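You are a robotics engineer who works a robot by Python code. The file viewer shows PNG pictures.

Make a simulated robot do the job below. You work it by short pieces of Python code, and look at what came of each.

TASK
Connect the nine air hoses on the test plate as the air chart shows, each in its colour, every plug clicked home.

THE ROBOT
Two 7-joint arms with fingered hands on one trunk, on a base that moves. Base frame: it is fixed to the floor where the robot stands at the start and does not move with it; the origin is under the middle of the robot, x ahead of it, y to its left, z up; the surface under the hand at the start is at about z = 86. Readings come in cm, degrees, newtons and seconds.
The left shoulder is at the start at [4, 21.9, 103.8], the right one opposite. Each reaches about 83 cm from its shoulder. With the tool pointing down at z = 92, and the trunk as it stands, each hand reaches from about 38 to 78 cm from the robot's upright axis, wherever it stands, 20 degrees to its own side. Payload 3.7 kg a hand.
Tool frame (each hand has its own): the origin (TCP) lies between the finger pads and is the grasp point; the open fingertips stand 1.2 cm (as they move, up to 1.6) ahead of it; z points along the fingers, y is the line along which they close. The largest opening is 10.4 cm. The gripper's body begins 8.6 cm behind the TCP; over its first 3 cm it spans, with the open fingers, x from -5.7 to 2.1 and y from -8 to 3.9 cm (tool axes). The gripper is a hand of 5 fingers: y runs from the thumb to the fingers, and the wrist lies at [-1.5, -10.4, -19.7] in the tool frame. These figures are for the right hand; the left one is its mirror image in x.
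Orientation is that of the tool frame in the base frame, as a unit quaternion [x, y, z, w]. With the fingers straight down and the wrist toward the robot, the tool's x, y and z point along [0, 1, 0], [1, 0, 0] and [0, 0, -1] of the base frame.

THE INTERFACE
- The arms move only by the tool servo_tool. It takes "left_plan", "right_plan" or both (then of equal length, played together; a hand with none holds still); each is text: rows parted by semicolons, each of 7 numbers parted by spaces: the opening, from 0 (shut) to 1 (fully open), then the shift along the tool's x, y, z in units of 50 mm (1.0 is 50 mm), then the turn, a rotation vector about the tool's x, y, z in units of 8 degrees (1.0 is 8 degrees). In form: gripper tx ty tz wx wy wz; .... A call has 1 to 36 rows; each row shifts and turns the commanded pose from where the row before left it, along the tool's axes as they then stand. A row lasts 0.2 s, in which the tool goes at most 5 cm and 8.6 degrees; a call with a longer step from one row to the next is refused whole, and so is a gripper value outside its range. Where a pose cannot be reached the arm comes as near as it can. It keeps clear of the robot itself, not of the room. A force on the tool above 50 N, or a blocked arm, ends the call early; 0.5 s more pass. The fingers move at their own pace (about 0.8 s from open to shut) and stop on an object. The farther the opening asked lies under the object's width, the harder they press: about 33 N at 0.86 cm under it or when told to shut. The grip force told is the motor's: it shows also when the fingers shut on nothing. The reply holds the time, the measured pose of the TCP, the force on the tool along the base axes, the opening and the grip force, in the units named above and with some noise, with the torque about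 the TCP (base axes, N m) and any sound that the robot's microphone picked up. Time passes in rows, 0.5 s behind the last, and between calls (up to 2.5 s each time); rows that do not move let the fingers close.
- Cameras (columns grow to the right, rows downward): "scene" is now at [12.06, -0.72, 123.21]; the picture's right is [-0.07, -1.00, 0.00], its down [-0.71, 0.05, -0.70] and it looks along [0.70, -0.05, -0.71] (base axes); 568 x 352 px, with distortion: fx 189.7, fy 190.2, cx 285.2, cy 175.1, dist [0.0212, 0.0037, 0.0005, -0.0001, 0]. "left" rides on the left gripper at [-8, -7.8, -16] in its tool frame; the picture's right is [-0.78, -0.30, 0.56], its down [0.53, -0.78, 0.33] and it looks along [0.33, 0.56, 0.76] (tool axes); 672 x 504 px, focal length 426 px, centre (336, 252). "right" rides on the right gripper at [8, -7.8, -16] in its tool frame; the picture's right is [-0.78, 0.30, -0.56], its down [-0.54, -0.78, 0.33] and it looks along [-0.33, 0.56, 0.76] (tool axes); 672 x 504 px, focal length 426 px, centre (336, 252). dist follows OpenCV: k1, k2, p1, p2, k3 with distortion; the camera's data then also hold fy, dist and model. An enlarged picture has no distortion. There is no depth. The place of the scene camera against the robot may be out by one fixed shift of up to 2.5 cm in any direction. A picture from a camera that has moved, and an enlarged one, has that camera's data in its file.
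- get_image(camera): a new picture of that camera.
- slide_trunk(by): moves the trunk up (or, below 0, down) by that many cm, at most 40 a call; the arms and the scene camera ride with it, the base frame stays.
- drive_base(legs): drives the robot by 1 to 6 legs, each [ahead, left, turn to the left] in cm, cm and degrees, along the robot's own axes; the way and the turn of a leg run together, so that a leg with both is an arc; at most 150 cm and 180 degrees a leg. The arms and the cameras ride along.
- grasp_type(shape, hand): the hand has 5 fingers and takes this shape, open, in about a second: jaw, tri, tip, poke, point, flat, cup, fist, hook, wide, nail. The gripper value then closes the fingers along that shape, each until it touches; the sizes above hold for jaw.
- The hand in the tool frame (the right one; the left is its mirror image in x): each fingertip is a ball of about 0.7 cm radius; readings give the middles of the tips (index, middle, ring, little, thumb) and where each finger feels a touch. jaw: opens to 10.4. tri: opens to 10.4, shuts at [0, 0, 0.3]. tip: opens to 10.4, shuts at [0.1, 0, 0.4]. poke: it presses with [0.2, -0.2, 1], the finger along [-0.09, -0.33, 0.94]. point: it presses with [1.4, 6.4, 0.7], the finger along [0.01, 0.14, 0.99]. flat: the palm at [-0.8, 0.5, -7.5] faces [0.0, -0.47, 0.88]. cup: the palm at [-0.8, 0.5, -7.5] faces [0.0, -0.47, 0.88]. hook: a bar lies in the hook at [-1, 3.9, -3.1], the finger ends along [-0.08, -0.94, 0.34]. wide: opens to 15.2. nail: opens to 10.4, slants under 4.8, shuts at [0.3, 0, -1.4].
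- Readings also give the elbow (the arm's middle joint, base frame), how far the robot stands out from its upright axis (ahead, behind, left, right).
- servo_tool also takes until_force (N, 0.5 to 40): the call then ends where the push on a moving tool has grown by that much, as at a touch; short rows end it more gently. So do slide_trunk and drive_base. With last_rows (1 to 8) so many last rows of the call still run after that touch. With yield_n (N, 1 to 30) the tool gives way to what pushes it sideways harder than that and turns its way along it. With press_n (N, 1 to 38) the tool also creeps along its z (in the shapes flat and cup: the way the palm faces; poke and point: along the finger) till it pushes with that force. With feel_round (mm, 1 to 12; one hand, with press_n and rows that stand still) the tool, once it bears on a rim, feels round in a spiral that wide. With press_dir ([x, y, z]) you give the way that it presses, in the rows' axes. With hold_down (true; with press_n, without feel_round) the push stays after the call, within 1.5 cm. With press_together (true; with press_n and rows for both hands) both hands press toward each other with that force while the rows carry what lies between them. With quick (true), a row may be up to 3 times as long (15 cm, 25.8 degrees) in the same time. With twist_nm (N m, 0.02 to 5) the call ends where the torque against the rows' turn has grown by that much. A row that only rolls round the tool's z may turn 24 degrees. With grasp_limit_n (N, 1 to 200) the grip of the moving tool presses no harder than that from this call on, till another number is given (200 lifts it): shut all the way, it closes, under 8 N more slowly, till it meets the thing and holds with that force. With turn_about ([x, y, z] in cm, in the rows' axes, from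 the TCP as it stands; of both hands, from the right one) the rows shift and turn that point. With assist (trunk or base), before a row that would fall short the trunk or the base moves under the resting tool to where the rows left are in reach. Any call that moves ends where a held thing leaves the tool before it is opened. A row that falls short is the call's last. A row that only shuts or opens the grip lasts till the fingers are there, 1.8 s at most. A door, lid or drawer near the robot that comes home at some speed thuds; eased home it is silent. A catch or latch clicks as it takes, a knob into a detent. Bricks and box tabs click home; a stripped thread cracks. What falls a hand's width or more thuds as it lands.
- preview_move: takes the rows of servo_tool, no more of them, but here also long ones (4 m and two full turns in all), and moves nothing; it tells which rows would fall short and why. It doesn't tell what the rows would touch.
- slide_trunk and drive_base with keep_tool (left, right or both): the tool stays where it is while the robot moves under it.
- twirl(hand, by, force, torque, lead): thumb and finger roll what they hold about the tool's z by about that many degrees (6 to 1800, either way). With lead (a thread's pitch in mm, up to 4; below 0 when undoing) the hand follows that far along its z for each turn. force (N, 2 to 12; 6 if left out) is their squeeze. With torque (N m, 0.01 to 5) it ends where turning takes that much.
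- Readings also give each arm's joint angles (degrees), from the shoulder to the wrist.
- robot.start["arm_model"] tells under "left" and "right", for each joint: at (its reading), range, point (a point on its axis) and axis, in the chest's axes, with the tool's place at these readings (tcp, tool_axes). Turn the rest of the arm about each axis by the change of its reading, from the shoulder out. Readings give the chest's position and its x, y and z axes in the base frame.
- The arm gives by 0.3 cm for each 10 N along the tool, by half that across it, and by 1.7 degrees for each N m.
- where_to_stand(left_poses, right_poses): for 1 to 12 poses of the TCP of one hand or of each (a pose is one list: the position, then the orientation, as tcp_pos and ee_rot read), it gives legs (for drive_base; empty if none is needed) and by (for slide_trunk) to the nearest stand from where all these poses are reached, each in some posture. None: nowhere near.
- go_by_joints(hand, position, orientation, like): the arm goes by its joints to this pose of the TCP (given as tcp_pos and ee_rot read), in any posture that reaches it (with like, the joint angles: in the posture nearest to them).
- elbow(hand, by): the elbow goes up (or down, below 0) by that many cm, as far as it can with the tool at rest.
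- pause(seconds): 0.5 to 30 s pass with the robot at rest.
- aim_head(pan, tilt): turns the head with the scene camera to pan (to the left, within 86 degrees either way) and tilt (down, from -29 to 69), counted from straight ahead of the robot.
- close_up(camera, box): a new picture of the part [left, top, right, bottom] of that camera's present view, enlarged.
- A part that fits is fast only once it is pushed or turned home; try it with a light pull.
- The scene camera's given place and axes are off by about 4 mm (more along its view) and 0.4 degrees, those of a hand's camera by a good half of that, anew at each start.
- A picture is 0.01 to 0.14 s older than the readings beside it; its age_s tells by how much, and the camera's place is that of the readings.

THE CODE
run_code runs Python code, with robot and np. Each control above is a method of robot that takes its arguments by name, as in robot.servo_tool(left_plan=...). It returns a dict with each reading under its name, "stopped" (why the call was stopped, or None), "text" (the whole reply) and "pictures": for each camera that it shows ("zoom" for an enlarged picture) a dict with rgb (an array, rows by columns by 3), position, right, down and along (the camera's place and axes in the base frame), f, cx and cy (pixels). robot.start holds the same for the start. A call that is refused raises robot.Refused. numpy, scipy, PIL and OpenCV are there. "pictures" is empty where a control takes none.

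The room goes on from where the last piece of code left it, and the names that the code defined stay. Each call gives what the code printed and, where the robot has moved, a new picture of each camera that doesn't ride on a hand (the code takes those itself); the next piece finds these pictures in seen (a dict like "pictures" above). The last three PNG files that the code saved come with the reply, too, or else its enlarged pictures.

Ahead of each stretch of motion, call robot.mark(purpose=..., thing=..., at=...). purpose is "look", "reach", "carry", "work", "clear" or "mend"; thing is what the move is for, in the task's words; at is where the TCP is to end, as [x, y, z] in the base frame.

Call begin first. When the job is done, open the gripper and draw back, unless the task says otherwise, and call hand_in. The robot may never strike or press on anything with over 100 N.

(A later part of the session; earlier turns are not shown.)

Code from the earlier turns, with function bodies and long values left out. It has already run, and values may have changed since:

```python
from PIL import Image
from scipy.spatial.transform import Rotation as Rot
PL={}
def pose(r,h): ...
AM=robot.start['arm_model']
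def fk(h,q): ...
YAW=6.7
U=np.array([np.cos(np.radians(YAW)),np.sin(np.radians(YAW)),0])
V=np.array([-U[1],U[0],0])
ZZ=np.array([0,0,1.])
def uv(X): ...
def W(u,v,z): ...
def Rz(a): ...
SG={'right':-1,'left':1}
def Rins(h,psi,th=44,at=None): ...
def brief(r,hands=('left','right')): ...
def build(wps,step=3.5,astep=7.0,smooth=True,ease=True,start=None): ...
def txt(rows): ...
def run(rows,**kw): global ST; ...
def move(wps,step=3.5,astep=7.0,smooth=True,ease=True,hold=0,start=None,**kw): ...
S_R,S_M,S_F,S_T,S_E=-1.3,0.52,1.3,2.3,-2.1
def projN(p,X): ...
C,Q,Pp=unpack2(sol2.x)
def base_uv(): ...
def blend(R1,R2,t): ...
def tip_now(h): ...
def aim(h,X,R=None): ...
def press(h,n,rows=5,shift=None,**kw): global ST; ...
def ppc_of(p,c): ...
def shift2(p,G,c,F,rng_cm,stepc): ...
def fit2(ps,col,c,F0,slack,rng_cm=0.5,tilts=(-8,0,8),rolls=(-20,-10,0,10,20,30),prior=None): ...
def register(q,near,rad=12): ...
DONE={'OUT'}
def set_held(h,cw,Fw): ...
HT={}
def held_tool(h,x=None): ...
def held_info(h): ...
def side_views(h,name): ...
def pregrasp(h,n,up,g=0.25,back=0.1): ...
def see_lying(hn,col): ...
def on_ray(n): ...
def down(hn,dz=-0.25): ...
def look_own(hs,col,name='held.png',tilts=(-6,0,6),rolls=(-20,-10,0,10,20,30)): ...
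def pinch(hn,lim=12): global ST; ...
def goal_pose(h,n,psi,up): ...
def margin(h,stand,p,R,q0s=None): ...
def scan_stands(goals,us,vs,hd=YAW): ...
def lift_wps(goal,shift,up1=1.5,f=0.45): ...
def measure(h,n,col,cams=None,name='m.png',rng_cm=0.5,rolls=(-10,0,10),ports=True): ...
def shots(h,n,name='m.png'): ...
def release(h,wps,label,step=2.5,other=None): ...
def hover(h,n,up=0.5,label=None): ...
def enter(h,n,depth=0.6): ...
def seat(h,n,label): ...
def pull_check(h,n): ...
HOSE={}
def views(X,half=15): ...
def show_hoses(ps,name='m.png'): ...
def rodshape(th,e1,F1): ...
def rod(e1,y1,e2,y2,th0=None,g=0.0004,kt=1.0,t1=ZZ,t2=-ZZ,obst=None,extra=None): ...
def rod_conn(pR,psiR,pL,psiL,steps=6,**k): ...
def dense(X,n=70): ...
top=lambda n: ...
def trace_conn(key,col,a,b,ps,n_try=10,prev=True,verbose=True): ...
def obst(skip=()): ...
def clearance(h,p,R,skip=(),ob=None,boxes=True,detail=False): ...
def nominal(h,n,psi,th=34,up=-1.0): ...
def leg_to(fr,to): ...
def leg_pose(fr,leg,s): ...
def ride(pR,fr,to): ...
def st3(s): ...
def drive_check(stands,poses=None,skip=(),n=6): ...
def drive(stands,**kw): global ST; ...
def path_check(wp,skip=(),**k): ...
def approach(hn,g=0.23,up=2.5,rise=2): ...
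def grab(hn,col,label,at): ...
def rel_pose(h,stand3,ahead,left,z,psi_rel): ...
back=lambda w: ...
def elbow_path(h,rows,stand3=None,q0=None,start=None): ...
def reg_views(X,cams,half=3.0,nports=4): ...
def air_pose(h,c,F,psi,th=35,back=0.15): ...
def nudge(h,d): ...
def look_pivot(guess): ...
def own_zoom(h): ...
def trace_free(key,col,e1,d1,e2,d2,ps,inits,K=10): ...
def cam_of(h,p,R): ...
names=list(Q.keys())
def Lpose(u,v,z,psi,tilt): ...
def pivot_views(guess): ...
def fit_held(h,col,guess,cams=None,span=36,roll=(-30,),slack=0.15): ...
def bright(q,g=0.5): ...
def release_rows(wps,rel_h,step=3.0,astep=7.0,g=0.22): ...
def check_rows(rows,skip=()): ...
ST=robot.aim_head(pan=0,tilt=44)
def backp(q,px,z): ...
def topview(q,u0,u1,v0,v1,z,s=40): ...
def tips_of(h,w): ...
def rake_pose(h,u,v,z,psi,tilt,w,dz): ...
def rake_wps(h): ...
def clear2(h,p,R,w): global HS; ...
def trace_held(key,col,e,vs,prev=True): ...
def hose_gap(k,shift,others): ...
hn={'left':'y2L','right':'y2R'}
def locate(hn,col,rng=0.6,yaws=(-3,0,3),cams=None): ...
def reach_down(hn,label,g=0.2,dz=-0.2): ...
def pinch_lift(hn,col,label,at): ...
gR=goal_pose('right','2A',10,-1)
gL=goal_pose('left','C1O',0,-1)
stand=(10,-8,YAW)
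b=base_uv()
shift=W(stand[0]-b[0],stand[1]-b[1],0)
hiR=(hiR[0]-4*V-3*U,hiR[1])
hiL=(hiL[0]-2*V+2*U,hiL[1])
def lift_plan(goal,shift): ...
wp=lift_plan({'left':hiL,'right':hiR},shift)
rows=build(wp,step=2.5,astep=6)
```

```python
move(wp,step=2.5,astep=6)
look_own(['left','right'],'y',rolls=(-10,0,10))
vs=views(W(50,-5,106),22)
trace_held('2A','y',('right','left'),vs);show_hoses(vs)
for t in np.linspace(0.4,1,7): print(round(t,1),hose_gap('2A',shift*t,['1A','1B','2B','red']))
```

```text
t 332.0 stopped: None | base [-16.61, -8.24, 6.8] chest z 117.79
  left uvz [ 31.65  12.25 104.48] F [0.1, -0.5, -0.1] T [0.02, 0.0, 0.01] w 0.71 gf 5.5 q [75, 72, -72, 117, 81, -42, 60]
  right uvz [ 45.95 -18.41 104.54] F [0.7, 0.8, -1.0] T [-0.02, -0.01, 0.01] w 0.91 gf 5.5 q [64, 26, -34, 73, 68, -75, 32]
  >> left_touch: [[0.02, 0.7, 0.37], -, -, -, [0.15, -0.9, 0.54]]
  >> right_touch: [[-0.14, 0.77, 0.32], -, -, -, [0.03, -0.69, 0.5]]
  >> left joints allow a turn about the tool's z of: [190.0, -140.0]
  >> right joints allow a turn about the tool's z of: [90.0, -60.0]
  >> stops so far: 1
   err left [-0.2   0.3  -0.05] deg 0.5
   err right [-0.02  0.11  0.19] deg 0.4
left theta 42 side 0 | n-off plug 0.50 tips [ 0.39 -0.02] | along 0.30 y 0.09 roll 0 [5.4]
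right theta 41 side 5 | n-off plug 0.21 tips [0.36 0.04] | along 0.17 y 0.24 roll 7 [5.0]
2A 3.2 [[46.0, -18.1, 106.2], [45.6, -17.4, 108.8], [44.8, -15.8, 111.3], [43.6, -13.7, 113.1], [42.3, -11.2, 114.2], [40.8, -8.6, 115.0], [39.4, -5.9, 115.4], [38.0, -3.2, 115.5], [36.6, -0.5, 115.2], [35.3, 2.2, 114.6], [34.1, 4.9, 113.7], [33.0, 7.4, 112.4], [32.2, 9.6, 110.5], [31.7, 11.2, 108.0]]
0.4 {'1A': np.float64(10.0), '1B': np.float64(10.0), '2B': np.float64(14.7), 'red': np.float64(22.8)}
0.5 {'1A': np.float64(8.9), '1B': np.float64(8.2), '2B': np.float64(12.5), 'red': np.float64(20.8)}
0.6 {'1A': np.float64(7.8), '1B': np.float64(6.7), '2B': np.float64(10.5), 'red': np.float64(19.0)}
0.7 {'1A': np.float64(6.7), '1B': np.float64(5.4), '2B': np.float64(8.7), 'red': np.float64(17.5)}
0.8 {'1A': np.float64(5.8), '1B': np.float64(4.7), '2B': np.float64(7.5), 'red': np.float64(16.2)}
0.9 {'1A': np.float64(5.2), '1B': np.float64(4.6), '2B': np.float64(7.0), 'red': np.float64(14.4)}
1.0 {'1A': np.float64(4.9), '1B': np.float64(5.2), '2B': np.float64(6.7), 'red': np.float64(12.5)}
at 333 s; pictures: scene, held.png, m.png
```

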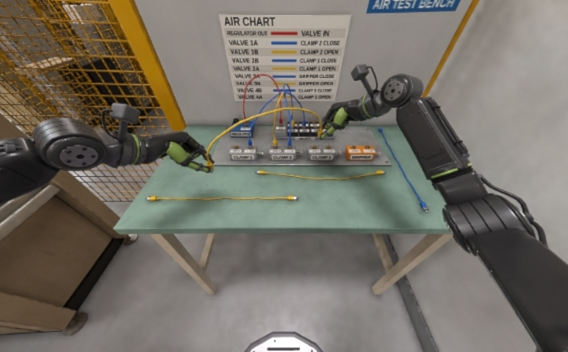

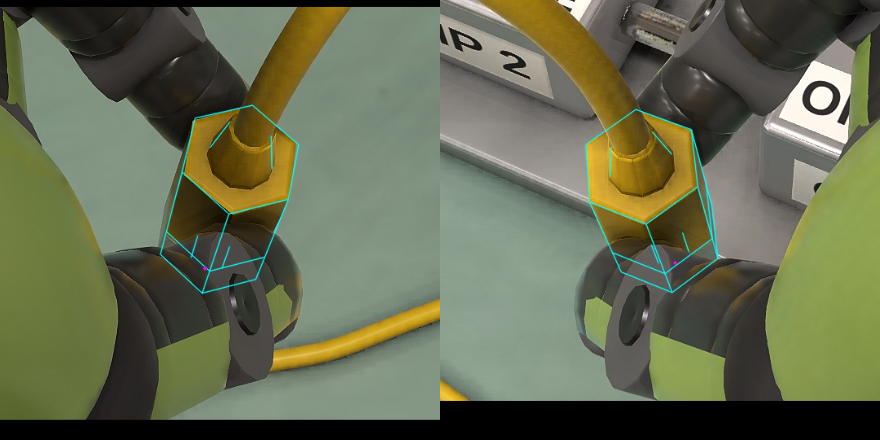

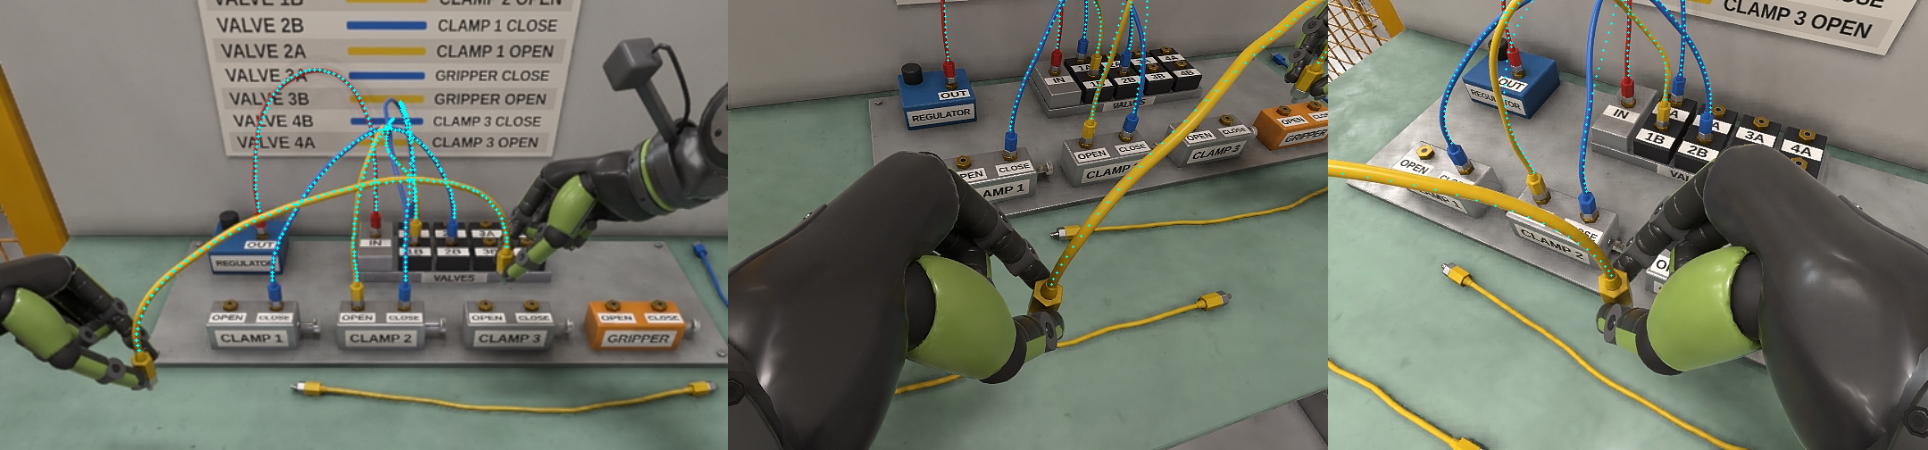

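```python
qa=own_zoom('left')
ST=robot.pause(seconds=1.0);brief(ST,['left']);print(ST['left_fingertips'])
qb=own_zoom('left')
Image.fromarray(np.hstack([bright(qa,0.75),bright(qb,0.75)])).save('m.png')
look_own(['left'],'y',rolls=(-10,0,10))
```

```text
t 333.8 stopped: None | base [-16.61, -8.24, 6.8] chest z 117.79
  left uvz [ 31.65  12.24 104.48] F [-0.1, -0.4, -0.2] T [0.0, 0.01, -0.03] w 0.92 gf 5.1 q [75, 72, -72, 117, 81, -42, 60]
  >> left_touch: [[0.07, 0.45, 0.3], -, -, -, [-0.2, -0.99, 0.41]]
  >> right_touch: [[-0.11, 0.86, 0.28], -, -, -, [0.07, -0.69, 0.36]]
  >> stops so far: 1
[[-0.09, 1.01, 0.46], [0.72, -0.25, -5.75], [2.55, -0.55, -6.41], [3.68, -0.67, -6.99], [0.1, -1.53, 0.32]]
left theta 45 side 1 | n-off plug 0.56 tips [0.39 0.15] | along 0.41 y 0.15 roll -11 [4.9]
at 335 s; pictures: scene, m.png, held.png
```

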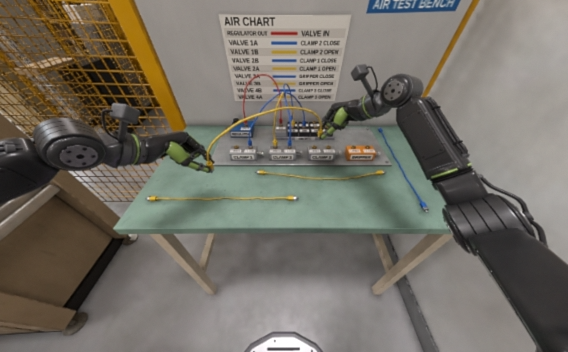

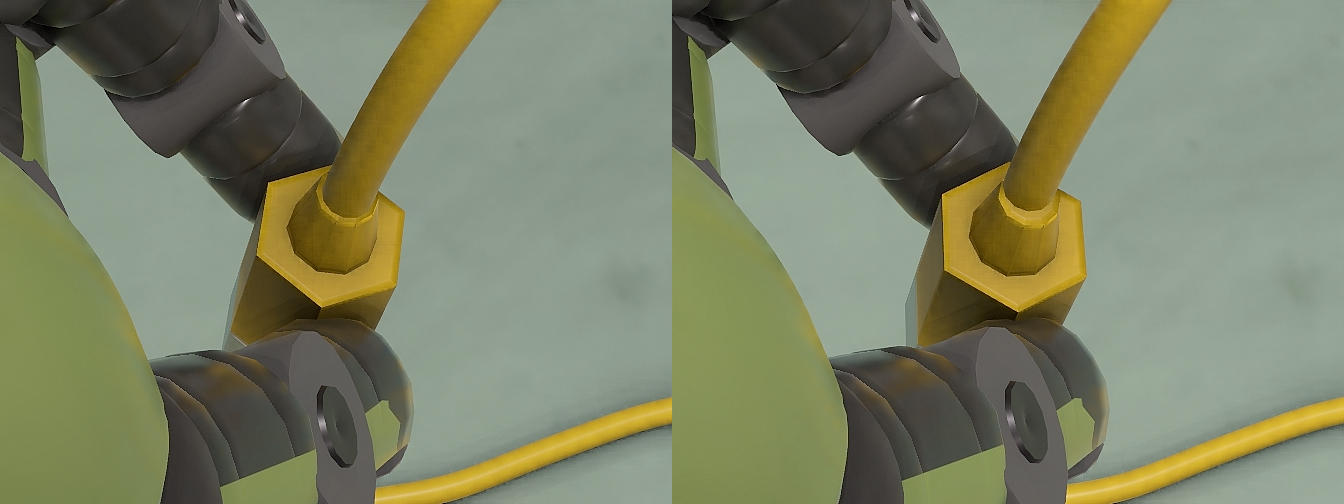

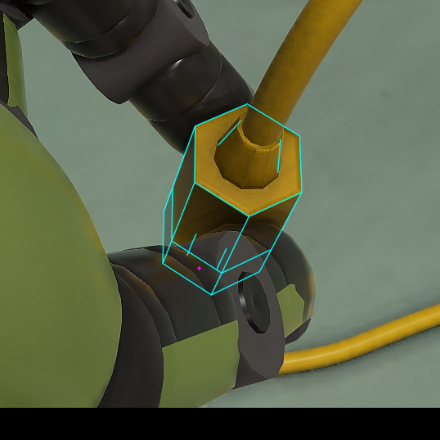

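```python
qc=own_zoom('left');r=robot.get_image(camera='left')
print({k:r[k] for k in r if k.startswith('left_') or k=='time_s'})
Image.fromarray(np.hstack([bright(qb,0.75),bright(qc,0.75)])).save('m.png')
```

```text
{}
at 335 s; pictures: m.png
```

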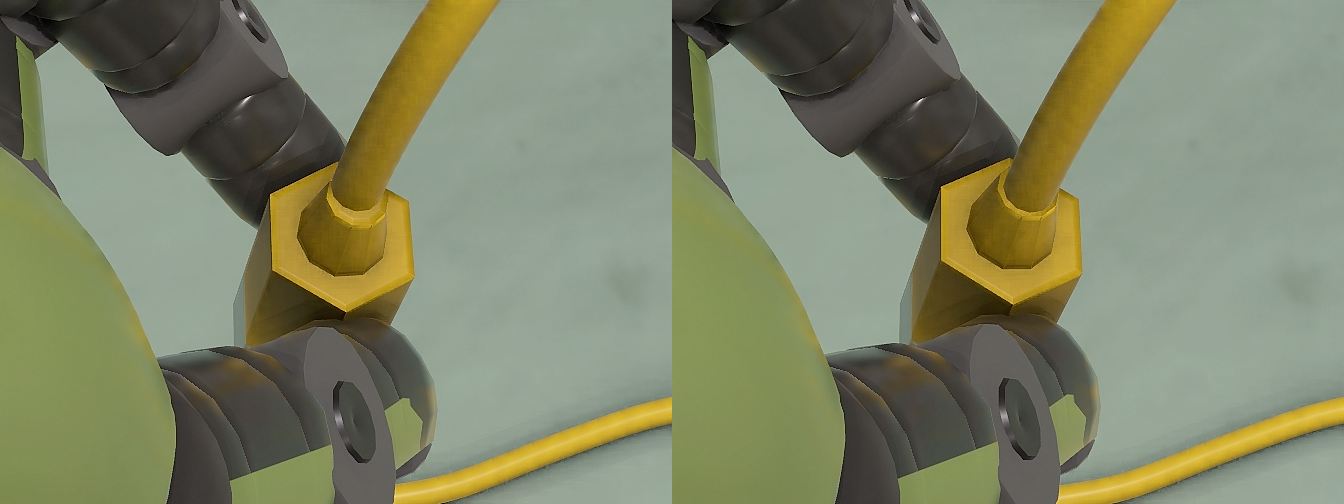

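```python
drive([stand])
if not ST['stopped']:
    gL=goal_pose('left','C1O',0,0.9);gR=goal_pose('right','2A',8,8.5);gR=(gR[0]-1.5*U,gR[1])
    pR,RR=pose(ST,'right');pL,RL=pose(ST,'left')
    robot.mark(purpose='carry',thing='yellow plug to CLAMP 1 OPEN',at=gL[0].round(1).tolist())
    move({'left':[(gL[0]+3*ZZ,gL[1],0),(*gL,0)],'right':[(gR[0]+0.5*ZZ,gR[1],0),(*gR,0)]},step=2.0,astep=4)
    measure('left','C1O','y',cams=['left','scene']);
```

```text
t 337.3 stopped: None | base [11.19, -7.44, 6.7] chest z 117.69
  left uvz [ 59.39  10.24 104.49] F [0.1, -0.2, -0.1] T [0.03, 0.04, 0.02] w 0.57 gf 5.7 q [75, 72, -72, 117, 81, -42, 60]
  right uvz [ 73.51 -20.36 104.5 ] F [0.1, -1.1, -0.4] T [0.0, 0.04, -0.04] w 0.91 gf 4.9 q [64, 26, -34, 73, 68, -75, 32]
  >> left_touch: [[0.03, 0.62, 0.29], -, -, -, [0.12, -0.93, 0.54]]
  >> right_touch: [[-0.16, 0.84, 0.3], -, -, -, [-0.04, -0.75, 0.33]]
  >> stops so far: 1
  base uv [10.25 -8.69  0.  ]
t 340.1 stopped: None | base [11.19, -7.44, 6.7] chest z 117.69
  left uvz [57.02 12.25 95.52] F [0.0, -0.2, 0.2] T [0.0, 0.02, -0.01] w 0.58 gf 5.2 q [62, 76, -76, 115, 86, -28, 50]
  right uvz [ 74.97 -16.33 102.77] F [0.1, -0.3, -0.8] T [0.0, 0.02, 0.05] w 0.91 gf 5.2 q [64, 20, -34, 66, 68, -72, 32]
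  >> left_touch: [[0.02, 0.57, 0.29], -, -, -, [0.1, -0.92, 0.4]]
  >> right_touch: [[-0.07, 0.82, 0.27], -, -, -, [-0.05, -0.7, 0.3]]
  >> left joints allow a turn about the tool's z of: [0.0, -150.0]
  >> right joints allow a turn about the tool's z of: [80.0, -50.0]
  >> stops so far: 1
   err left [-0.05 -0.22  0.02] deg 0.3
   err right [-0.06 -0.04 -0.1 ] deg 0.5
left ['left:2 0.12', 'scene:4 0.02'] [4.4, 4.7] theta 54 side 4 | n-off plug 0.34 tips [0.43 0.17] | along 0.50 y 0.11 roll -16 | axis [ 0.04  0.17 -0.98] tip-port [-0.01  0.53  0.82]
at 343 s; pictures: scene, m.png
```

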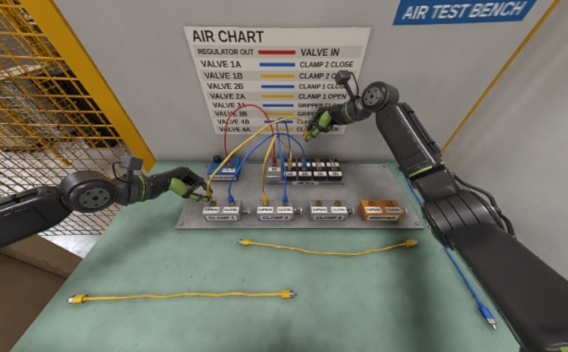

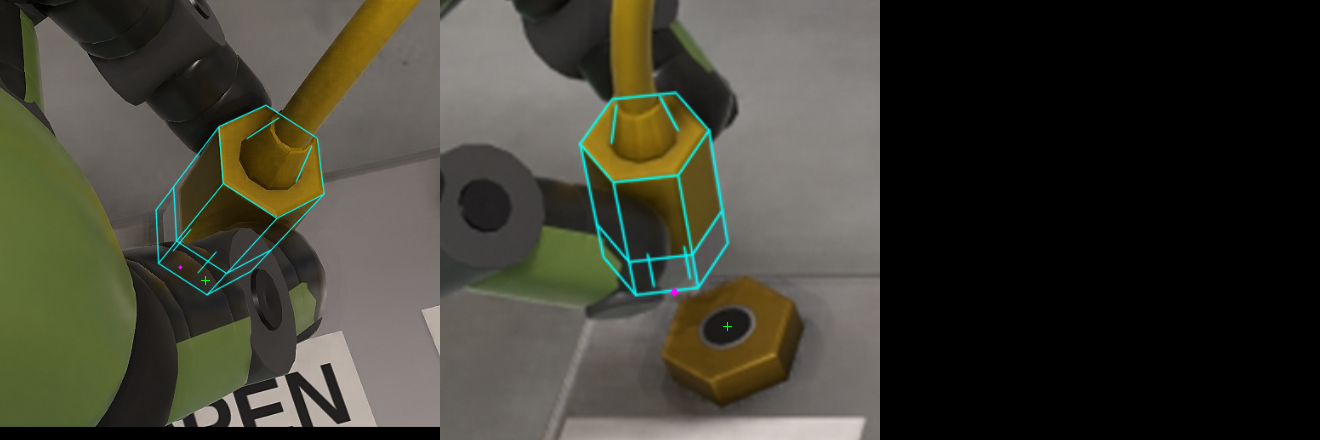

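```python
g=aim('left',Q['C1O']+0.4*ZZ)
print(clearance('left',g[0]-1.6*ZZ,g[1],skip=('C1O',),detail=True))
r=robot.preview_move(left_plan=txt(build({'left':[g,(g[0]-2.5*ZZ,g[1],0)]})['left']));print(r['text'][:200])
if 'every row is in reach' in r['text']:
    move({'left':[g]},step=1.0,astep=5)
    measure('left','C1O','y',cams=['left','scene'],ports=True);
```

```text
1.3 block s0
every row is in reach
left fingertips at the last pose, as now bent (base frame): [[56.3, 18.7, 92.4], [54.7, 24.1, 95.4], [54.2, 25.6, 94.4], [53.9, 26.7, 93.7], [53.9, 18.7, 92.4]]
t 343.7 stopped: None | base [11.19, -7.44, 6.7] chest z 117.69
  left uvz [57.24 12.43 95.23] F [-0.1, -0.2, -0.3] T [0.03, 0.01, -0.01] w 0.58 gf 4.8 q [56, 76, -72, 110, 112, -23, 29]
  >> left_touch: [[0.04, 0.47, 0.42], -, -, -, [0.09, -0.9, 0.38]]
  >> right_touch: [[-0.1, 0.82, 0.26], -, -, -, [-0.1, -0.68, 0.36]]
  >> left joints allow a turn about the tool's z of: [0.0, 0.0]
  >> stops so far: 1
   err left [0.09 0.17 0.14] deg 0.6
left ['left:2 0.12', 'scene:3 0.02'] [4.1, 4.8] theta 59 side 3 | n-off plug 0.48 tips [0.44 0.2 ] | along 0.51 y -0.06 roll -18 | axis [-0.01  0.07 -1.  ] tip-port [-0.11  0.26  0.53]
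at 346 s; pictures: scene, m.png
```

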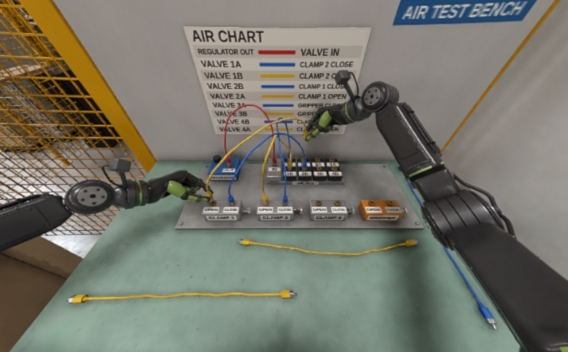

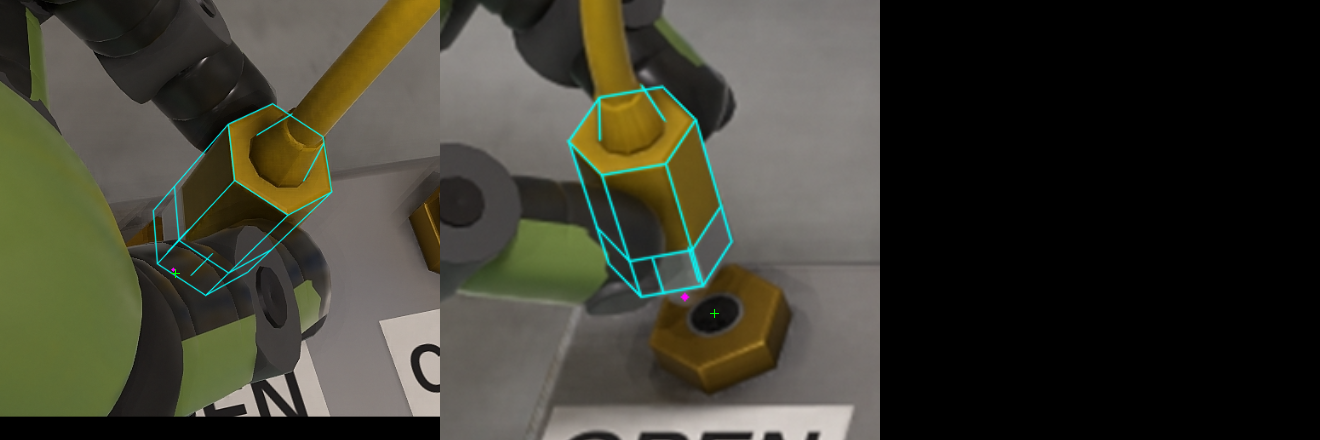

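```python
def enter2(h,n,bias=np.zeros(3),depth=0.6):
    p,R=pose(ST,h);e=tip_now(h)[0]+bias-Q[n];d=-e.copy();d[2]=0
    move({h:[(p+d+(min(0.25,e[2])-e[2])*ZZ,R,0),(p+d+(0.05-e[2])*ZZ,R,0),(p+d+(-depth-e[2])*ZZ,R,0)]},step=0.3,ease=False,smooth=False,until_force=4)
    e=tip_now(h)[0]+bias-Q[n];print('   tip-port',uv(e));return e[2]<-0.22 and 'left the tool' not in (ST['stopped'] or '')
robot.mark(purpose='work',thing='yellow plug into CLAMP 1 OPEN',at=(pose(ST,'left')[0]-1.5*ZZ).round(1).tolist())
ok=enter2('left','C1O',bias=0.06*V);print(ok)
shots('left','C1O')
```

```text
t 347.6 stopped: None | base [11.19, -7.44, 6.7] chest z 117.89
  left uvz [57.41 12.09 94.29] F [-0.1, 0.1, 2.7] T [0.02, 0.03, 0.02] w 0.65 gf 8.7 q [54, 75, -73, 109, 112, -22, 28]
  >> left_touch: [[0.02, 0.44, 0.36], -, -, -, [0.13, -0.82, 0.45]]
  >> right_touch: [[-0.09, 0.76, 0.28], -, -, -, [-0.15, -0.67, 0.39]]
  >> left joints allow a turn about the tool's z of: [0.0, 0.0]
  >> stops so far: 1
   err left [ 0.06 -0.02  0.19] deg 0.3
   tip-port [ 0.08 -0.01 -0.42]
True
at 348 s; pictures: scene, m.png
```

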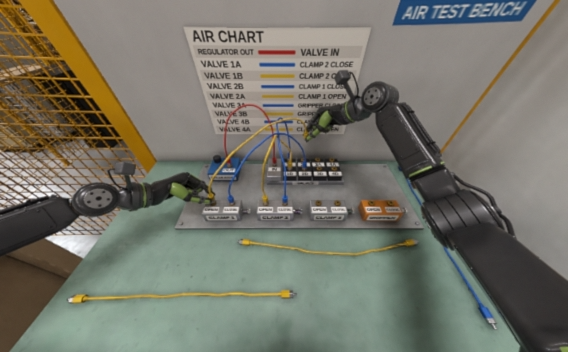

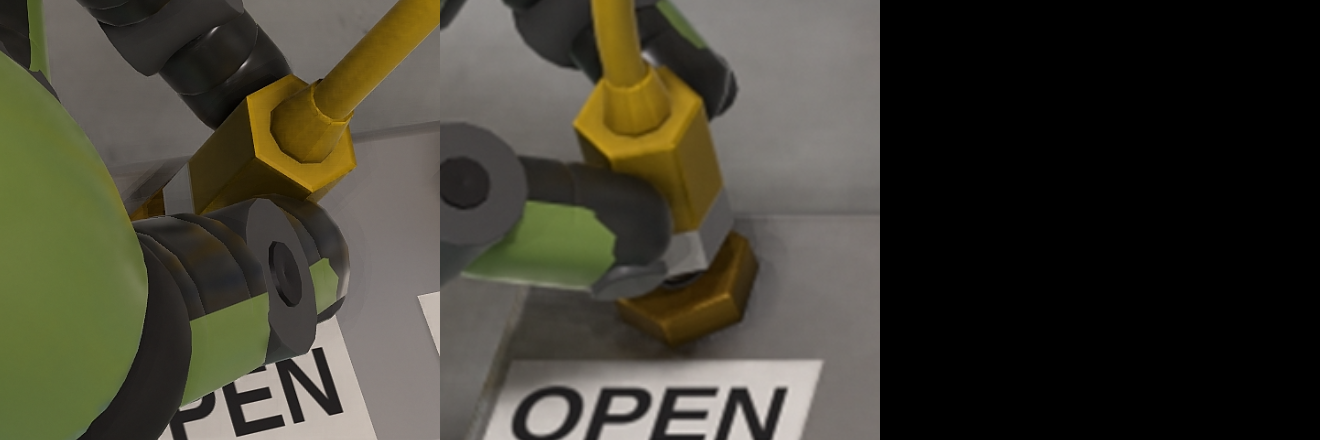

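```python
press('left',20,8,shift=0.15*V,grasp_limit_n=22);print('tip-port',uv(tip_now('left')[0]-Q['C1O']))
if 'snap' in ST['text']: pull_check('left','yellow plug in CLAMP 1 OPEN')
shots('left','C1O');look_own(['right'],'y',rolls=(-10,0,10),tilts=(-12,0,12))
```

```text
t 350.2 stopped: None | base [11.18, -7.44, 6.7] chest z 117.7
  left uvz [57.53 12.37 93.27] F [-3.1, 2.1, 18.1] T [-0.08, 0.02, -0.09] w 0.64 gf 21.9 q [52, 74, -71, 107, 115, -21, 23]
  >> left_touch: [[-0.1, 0.47, 0.26], -, -, -, [-0.04, -1.0, 0.4]]
  >> right_touch: [[-0.07, 0.84, 0.28], -, -, -, [-0.17, -0.7, 0.4]]
  >> left joints allow a turn about the tool's z of: [0.0, 0.0]
  >> heard: snap
  >> stops so far: 1
   moved [ 0.11  0.28 -1.02]
tip-port [ 0.21  0.18 -1.43]
t 351.7 stopped: None | base [11.19, -7.44, 6.7] chest z 117.75
  left uvz [57.32 12.08 93.87] F [-0.9, -0.2, -8.7] T [0.01, 0.02, -0.02] w 0.55 gf 21.7 q [54, 75, -72, 109, 112, -22, 28]
  >> left_touch: [[0.03, 0.4, 0.28], -, -, -, [0.27, -0.96, 0.38]]
  >> right_touch: [[-0.01, 0.86, 0.26], -, -, -, [-0.06, -0.7, 0.38]]
  >> left joints allow a turn about the tool's z of: [0.0, 0.0]
  >> stops so far: 1
   pull 8.7 N, rose 0.60
right theta 49 side 6 | n-off plug 0.32 tips [0.39 0.08] | along 0.15 y 0.24 roll 11 [5.3]
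at 352 s; pictures: scene, m.png, held.png
```

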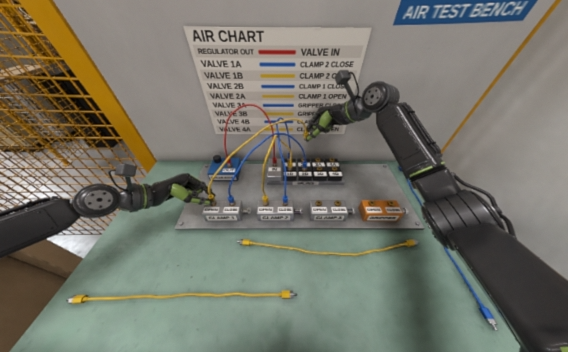

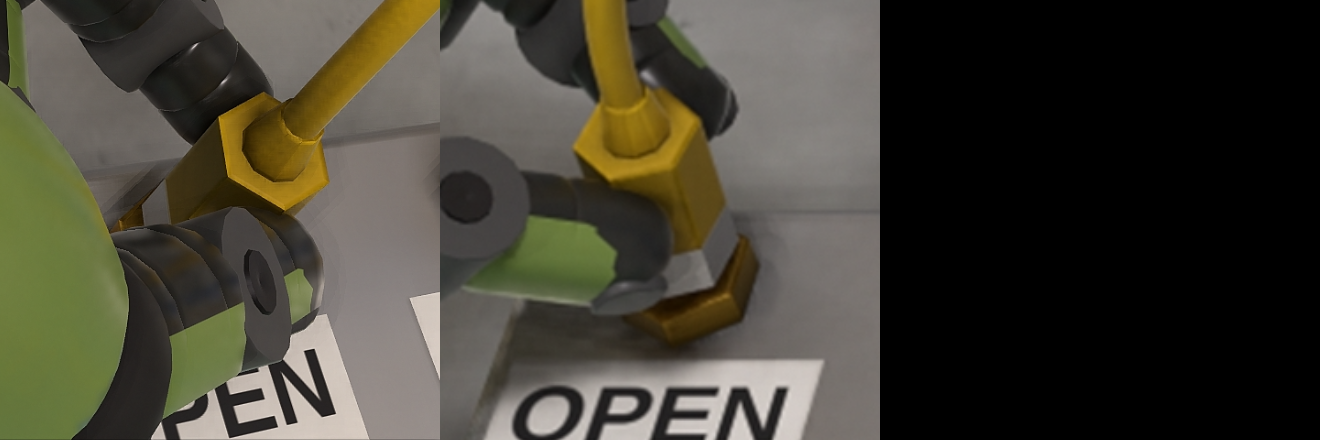

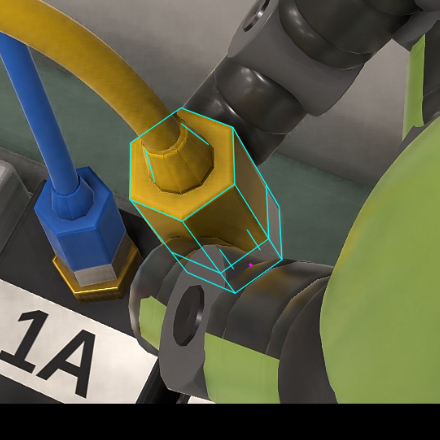

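```python
DONE.add('C1O');HOSE.pop('2A')
gR=goal_pose('right','2A',8,1.2);pR,RR=pose(ST,'right')
pl=W(50,11,99);Rl=Rins('left',-5,25);print(projN(cam_of('left',pl,Rl),Q['2A']))
wps={'left':[(W(55.5,16,97.5),Rins('left',-2,45),0.22),(pl,Rl,0.22)],'right':[(gR[0]+4*ZZ-0.8*V,gR[1],0),(*gR,0)]}
rows,wp=release_rows(wps,['left'],step=1.8,astep=5);check_rows(rows,skip=('2A','C1O'))
```

```text
[500.59  10.87]
12 rows every row is in reach
left clear [0.8, 0.8, 1.5, 2.5, 3.4, 4.2, 4.7, 5.0, 5.3, 5.7, 5.8, 5.8]
right clear [2.4, 2.4, 2.4, 2.1, 1.6, 1.1, 0.8, 0.8, 0.8, 0.8, 0.8, 0.8]
elbow -40.6
hand gap 35.2
at 352 s; pictures: scene
```

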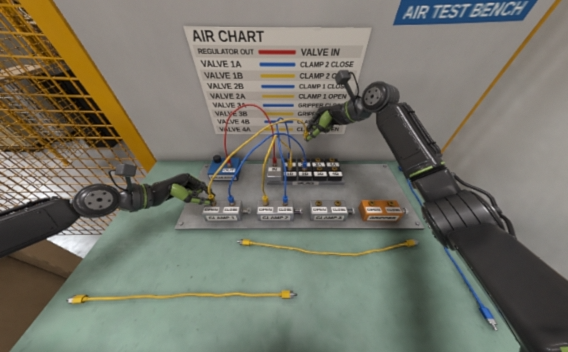

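```python
gR=goal_pose('right','2A',5,1.0)
pl=W(49,10,98);Rl=Rins('left',-12,35);print(projN(cam_of('left',pl,Rl),Q['2A']))
wps={'left':[(W(55.5,16,97.5),Rins('left',-4,47),0.22),(pl,Rl,0.22)],'right':[(gR[0]+4*ZZ-0.8*V,gR[1],0),(*gR,0)]}
rows,wp=release_rows(wps,['left'],step=1.6,astep=5)
r=robot.preview_move(**{h+'_plan':txt(v) for h,v in rows.items()});print(r['text'][:60],clearance('right',gR[0]-2*ZZ,gR[1],skip=('2A',),detail=True))
robot.mark(purpose='carry',thing='yellow plug to VALVE 2A (left hand lets go of CLAMP 1 OPEN)',at=gR[0].round(1).tolist())
run(rows)
measure('right','2A','y');
```

```text
[425.62  36.91]
every row is in reach
left fingertips at the last pose, as n 1.0 block s59
t 355.2 stopped: None | base [11.19, -7.44, 6.7] chest z 117.7
  left uvz [48.95 10.28 97.35] F [0.2, 0.0, -0.2] T [0.02, -0.03, 0.01] w 2.44 gf 0.1 q [58, 82, -68, 130, 84, -36, 45]
  right uvz [ 76.42 -16.52  95.24] F [0.2, 1.0, 0.5] T [-0.01, -0.02, 0.02] w 0.9 gf 6.2 q [56, 18, -30, 58, 71, -62, 25]
  >> right_touch: [[-0.08, 0.8, 0.33], -, -, -, [-0.12, -0.71, 0.46]]
  >> left joints allow a turn about the tool's z of: [10.0, -130.0]
  >> right joints allow a turn about the tool's z of: [70.0, -40.0]
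  >> stops so far: 1
right ['right:1 0.05', 'scene:4 0.01', 'left:3 0.13'] [4.6, 2.6, 2.2] theta 56 side 6 | n-off plug 0.36 tips [0.41 0.12] | along -0.02 y 0.24 roll 13 | axis [ 0.   -0.11 -0.99] tip-port [-0.08 -0.38  1.06]
at 356 s; pictures: scene, m.png
```

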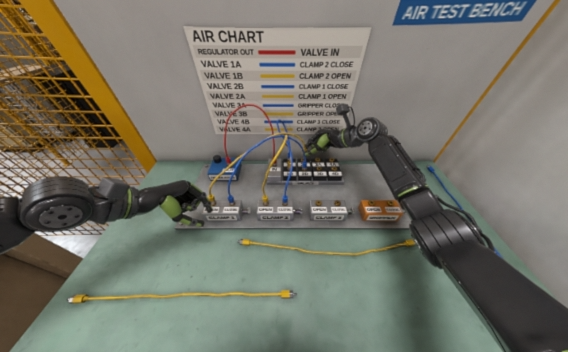

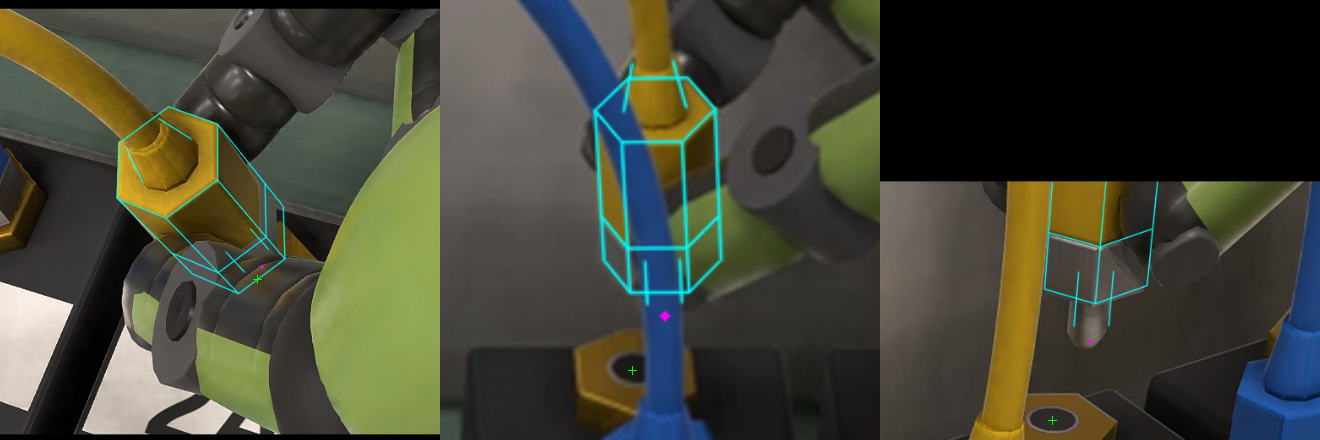

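```python
def aim_part(h,X,f=0.6):
    p,R=pose(ST,h);c,F=HT[h];R2=blend(R,aim(h,X)[1],f);return X-R2@(c+S_T*F[:,0]),R2,0
g=aim_part('right',Q['2A']+0.35*ZZ,0.7)
print(clearance('right',g[0]-1.7*ZZ,g[1],skip=('2A',),detail=True))
move({'right':[g]},step=0.6,astep=3,ease=False)
measure('right','2A','y');
```

```text
-0.1 block s59
t 357.2 stopped: None | base [11.19, -7.44, 6.7] chest z 117.7
  right uvz [ 76.77 -16.25  94.68] F [-0.3, 0.5, 0.2] T [-0.03, 0.02, 0.03] w 0.9 gf 4.8 q [55, 17, -28, 56, 74, -60, 21]
  >> right_touch: [[-0.08, 0.81, 0.33], -, -, -, [-0.04, -0.7, 0.4]]
  >> right joints allow a turn about the tool's z of: [70.0, -40.0]
  >> stops so far: 1
   err right [0.26 0.1  0.16] deg 0.3
right ['right:0 0.00', 'scene:4 0.01', 'left:3 0.12'] [4.7, 3.2, 1.8] theta 57 side 5 | n-off plug 0.31 tips [0.41 0.13] | along 0.09 y 0.00 roll 13 | axis [ 0.   -0.06 -1.  ] tip-port [ 0.02 -0.05  0.4 ]
at 358 s; pictures: scene, m.png
```

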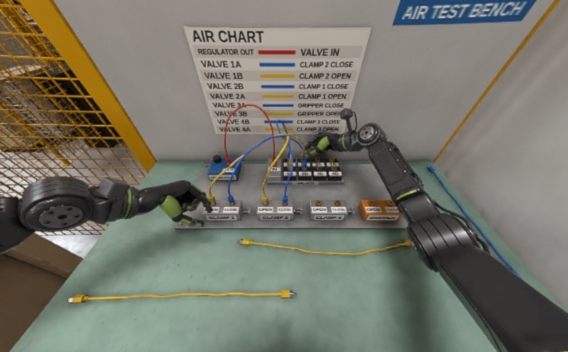

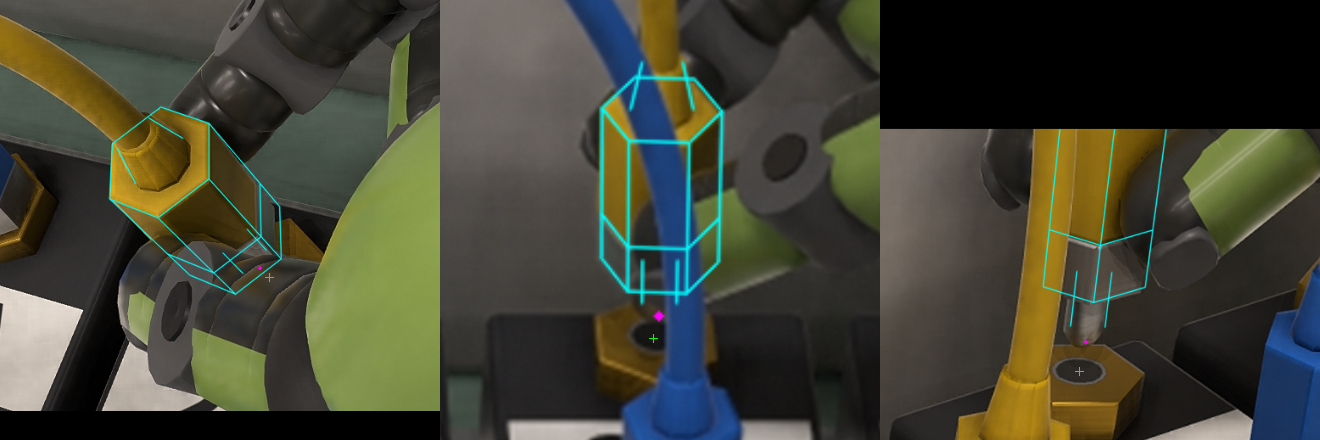

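```python
robot.mark(purpose='work',thing='yellow plug into VALVE 2A',at=(pose(ST,'right')[0]-1.5*ZZ).round(1).tolist())
ok=enter2('right','2A');print(ok)
def untilt(h,deg,dz=-0.25,side=np.zeros(3)):
    p,R=pose(ST,h);pv=np.array(ST[h+'_fingertips'])[[0,4]].mean(0);c,F=HT[h];cw=p+R@c;Fw=R@F
    R2=R@Rot.from_rotvec(np.array([0,SG[h]*np.radians(deg),0])).as_matrix()
    assert R2[2,2]<R[2,2]
    p2=p+R@pv-R2@pv+dz*ZZ+side
    print(clearance(h,p2-0.9*ZZ,R2,skip=tuple(names),detail=True))
    move({h:[(p2,R2,0)]},step=0.3,astep=3,ease=False);set_held(h,cw+dz*ZZ*0.5,Fw)
if ok: untilt('right',8,side=-0.08*V)
shots('right','2A')
```

```text
t 358.9 stopped: None | base [11.19, -7.44, 6.7] chest z 117.71
  right uvz [ 76.7  -16.21  93.76] F [0.0, 1.7, 3.6] T [-0.01, -0.02, 0.02] w 0.96 gf 11.2 q [54, 16, -28, 54, 75, -60, 20]
  >> right_touch: [[0.03, 0.79, 0.28], -, -, -, [-0.02, -0.68, 0.48]]
  >> right joints allow a turn about the tool's z of: [70.0, -40.0]
  >> stops so far: 1
   err right [-0.05 -0.01  0.08] deg 0.6
   tip-port [-0.06  0.02 -0.52]
True
0.4 block s0
t 359.9 stopped: None | base [11.19, -7.44, 6.7] chest z 117.75
  right uvz [ 76.72 -16.07  93.71] F [-0.2, 2.0, 6.6] T [0.03, -0.05, -0.02] w 0.86 gf 12.2 q [56, 17, -32, 56, 69, -61, 22]
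  >> right_touch: [[-0.02, 0.85, 0.3], -, -, -, [-0.07, -0.71, 0.39]]
  >> right joints allow a turn about the tool's z of: [70.0, -40.0]
  >> stops so far: 1
   err right [0.02 0.18 0.17] deg 0.5
at 360 s; pictures: scene, m.png
```

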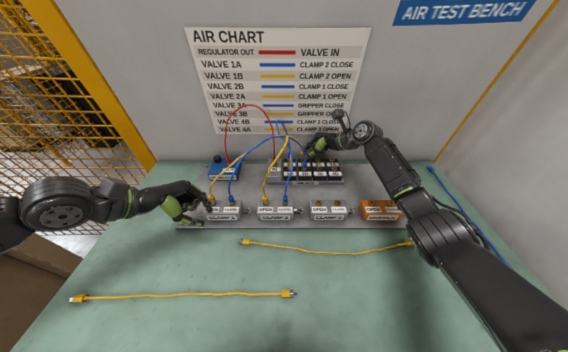

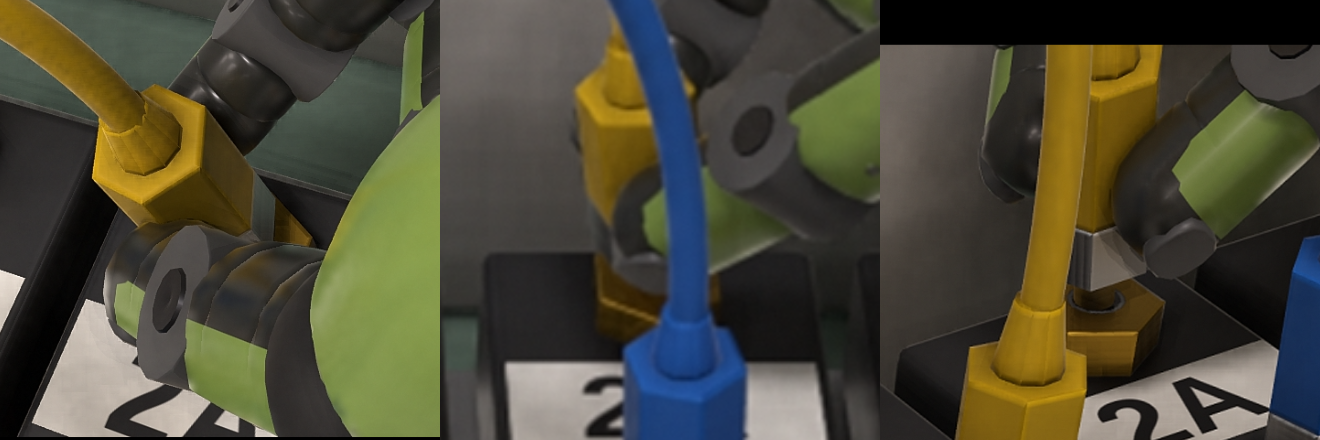

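```python
press('right',20,8,shift=-0.3*V,grasp_limit_n=22);print('tip-port',uv(tip_now('right')[0]-Q['2A']))
if 'snap' in ST['text']: pull_check('right','yellow plug in VALVE 2A')
shots('right','2A')
```

```text
t 361.8 stopped: None | base [11.19, -7.45, 6.7] chest z 117.73
  right uvz [ 76.83 -16.39  92.91] F [-1.0, 1.4, 18.5] T [0.12, -0.07, 0.08] w 0.79 gf 21.8 q [56, 16, -31, 54, 70, -60, 20]
  >> right_touch: [[0.17, 0.69, 0.24], -, -, -, [0.19, -0.7, 0.31]]
  >> right joints allow a turn about the tool's z of: [70.0, -40.0]
  >> heard: snap
  >> stops so far: 1
   moved [ 0.11 -0.32 -0.8 ]
tip-port [ 0.09 -0.28 -1.44]
t 362.8 stopped: None | base [11.19, -7.44, 6.7] chest z 117.81
  right uvz [ 76.62 -16.33  93.19] F [2.7, 2.3, -4.1] T [0.1, -0.08, -0.01] w 0.72 gf 22.1 q [56, 17, -31, 56, 69, -61, 22]
  >> right_touch: [[-0.01, 0.8, 0.33], -, -, -, [-0.03, -0.58, 0.3]]
  >> right joints allow a turn about the tool's z of: [70.0, -40.0]
  >> stops so far: 1
   pull 4.1 N, rose 0.28
at 363 s; pictures: scene, m.png
```

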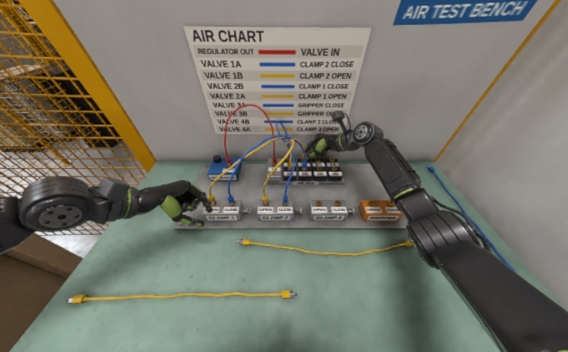

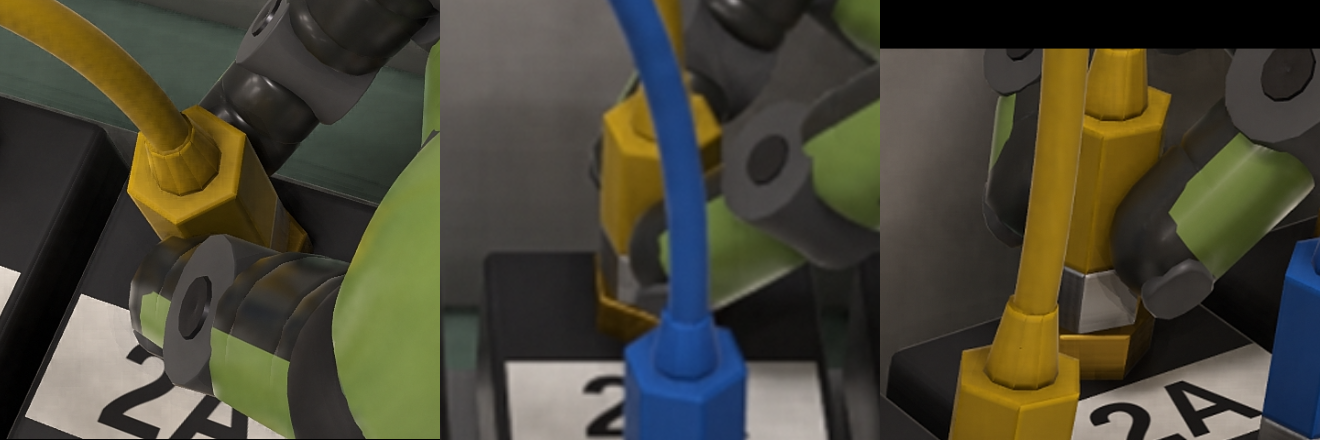

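```python
DONE.add('2A')
print(AM['left']['range'],AM['right']['range'])
QL=[[72,27,-68,60,88,-45,35],[68,25,-73,80,23,-62,116],[60,10,-60,70,0,-85,135],[82,6,-90,80,41,-92,136]]
def ev(h,stand,p,R,q0s=None):
    m,q=margin(h,(*stand,117.6),p,R,q0s or QL)
    if q is None: return None
    e=uv(Rz(stand[2])@(fk(h,q)[2][3]+[0.4,0,0])+W(stand[0],stand[1],117.6))
    return round(m),e.round().astype(int).tolist(),q.round().astype(int).tolist()
for psi in (0,20,40,60,70):
    print('GO',psi,clearance('left',*nominal('left','GO',psi,40),skip=('GO',),detail=True))
DONE.add('GO')
for psi in (45,55,65,75): print('GC',psi,clearance('left',*nominal('left','GC',psi,40),skip=('GC',),detail=True))
DONE.remove('GO')
for stand in [(4,-25,YAW),(4,-32,YAW),(4,-32,YAW+15),(8,-32,YAW+15),(4,-38,YAW+25),(8,-38,YAW+25),(0,-38,YAW+15)]:
    print(stand,'R3B',ev('right',stand,*nominal('right','3B',8,40),[[56,17,-31,56,69,-61,22]]),'R3A',ev('right',stand,*nominal('right','3A',8,40),[[56,17,-31,56,69,-61,22]]))
    print('      GO20',ev('left',stand,*nominal('left','GO',20,40)),'GC60',ev('left',stand,*nominal('left','GC',60,40)))
```

```text
[[-66.0, 170.0], [-23.0, 147.0], [-147.0, 147.0], [2.0, 144.0], [-164.0, 164.0], [-115.0, 115.0], [-172.0, 172.0]] [[-66.0, 170.0], [-23.0, 147.0], [-147.0, 147.0], [2.0, 144.0], [-164.0, 164.0], [-115.0, 115.0], [-172.0, 172.0]]
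GO 0 1.2 block s0
GO 20 1.2 block s0
GO 40 1.2 block s0
GO 60 1.2 block s0
GO 70 1.2 block s0
GC 45 -0.0 plug GO s47
GC 55 0.4 plug GO s35
GC 65 0.7 plug GO s6
GC 75 0.8 plug GO s6
(4, -25, 6.7) R3B None R3A None
      GO20 (39, [39, 4, 111], [77, 16, -95, 101, 25, -67, 133]) GC60 None
(4, -32, 6.7) R3B None R3A None
      GO20 (35, [36, 3, 111], [77, 29, -94, 109, 25, -63, 131]) GC60 None
(4, -32, 21.7) R3B (41, [41, -54, 101], [54, 18, -37, 67, 50, -54, 44]) R3A (36, [43, -50, 104], [62, 13, -35, 47, 56, -50, 31])
      GO20 (33, [31, 2, 111], [77, 10, -94, 95, 30, -56, 122]) GC60 None
(8, -32, 21.7) R3B (44, [43, -56, 99], [48, 21, -37, 80, 45, -57, 52]) R3A (41, [45, -53, 101], [55, 18, -37, 64, 51, -53, 42])
      GO20 (36, [35, 3, 110], [77, 13, -96, 105, 26, -62, 127]) GC60 None
(4, -38, 31.7) R3B (47, [44, -57, 100], [50, 24, -35, 73, 43, -55, 54]) R3A (43, [45, -54, 103], [57, 20, -34, 56, 49, -51, 43])
      GO20 (31, [26, -1, 111], [78, 8, -95, 90, 36, -47, 112]) GC60 None
(8, -38, 31.7) R3B (50, [46, -59, 99], [46, 27, -35, 85, 39, -58, 62]) R3A (47, [48, -57, 101], [51, 24, -35, 71, 44, -54, 53])
      GO20 (34, [29, 1, 111], [77, 11, -95, 100, 31, -52, 117]) GC60 None
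(0, -38, 21.7) R3B (28, [39, -52, 106], [65, 5, -38, 40, 52, -47, 34]) R3A None
      GO20 (39, [26, -1, 111], [78, 16, -93, 89, 36, -47, 113]) GC60 None
at 363 s; pictures: none, as the robot has not moved
```

```python
QL2=[[82,6,-90,80,41,-92,136],[77,10,-94,95,30,-70,150],[90,-10,-100,70,45,-90,150],[100,0,-110,80,60,-80,140],[60,10,-70,80,10,-70,160]]
for hd in (15,25,35,45):
  for stand in [(0,-40),(6,-40),(0,-46),(6,-46),(6,-52)]:
    s=(*stand,YAW+hd)
    print(s,[ev('left',s,*nominal('left','GC',psi,38),QL2) for psi in (55,65)])
```

```text
(0, -40, 21.7) [None, None]
(6, -40, 21.7) [None, None]
(0, -46, 21.7) [(28, [27, -15, 106], [69, 6, -83, 90, 18, -87, 134]), None]
(6, -46, 21.7) [(22, [33, -13, 111], [78, 9, -96, 104, 26, -92, 150]), None]
(6, -52, 21.7) [(25, [31, -13, 111], [78, 20, -96, 109, 25, -88, 147]), (17, [32, -16, 111], [78, 15, -96, 106, 27, -97, 155])]
(0, -40, 31.7) [None, None]
(6, -40, 31.7) [None, None]
(0, -46, 31.7) [None, None]
(6, -46, 31.7) [None, None]
(6, -52, 31.7) [(29, [28, -15, 111], [78, 9, -96, 101, 26, -82, 143]), None]
(0, -40, 41.7) [None, None]
(6, -40, 41.7) [None, None]
(0, -46, 41.7) [None, None]
(6, -46, 41.7) [None, None]
(6, -52, 41.7) [None, None]
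(0, -40, 51.7) [None, None]
(6, -40, 51.7) [None, None]
(0, -46, 51.7) [None, None]
(6, -46, 51.7) [None, None]
(6, -52, 51.7) [None, None]
at 363 s; pictures: none, as the robot has not moved
```

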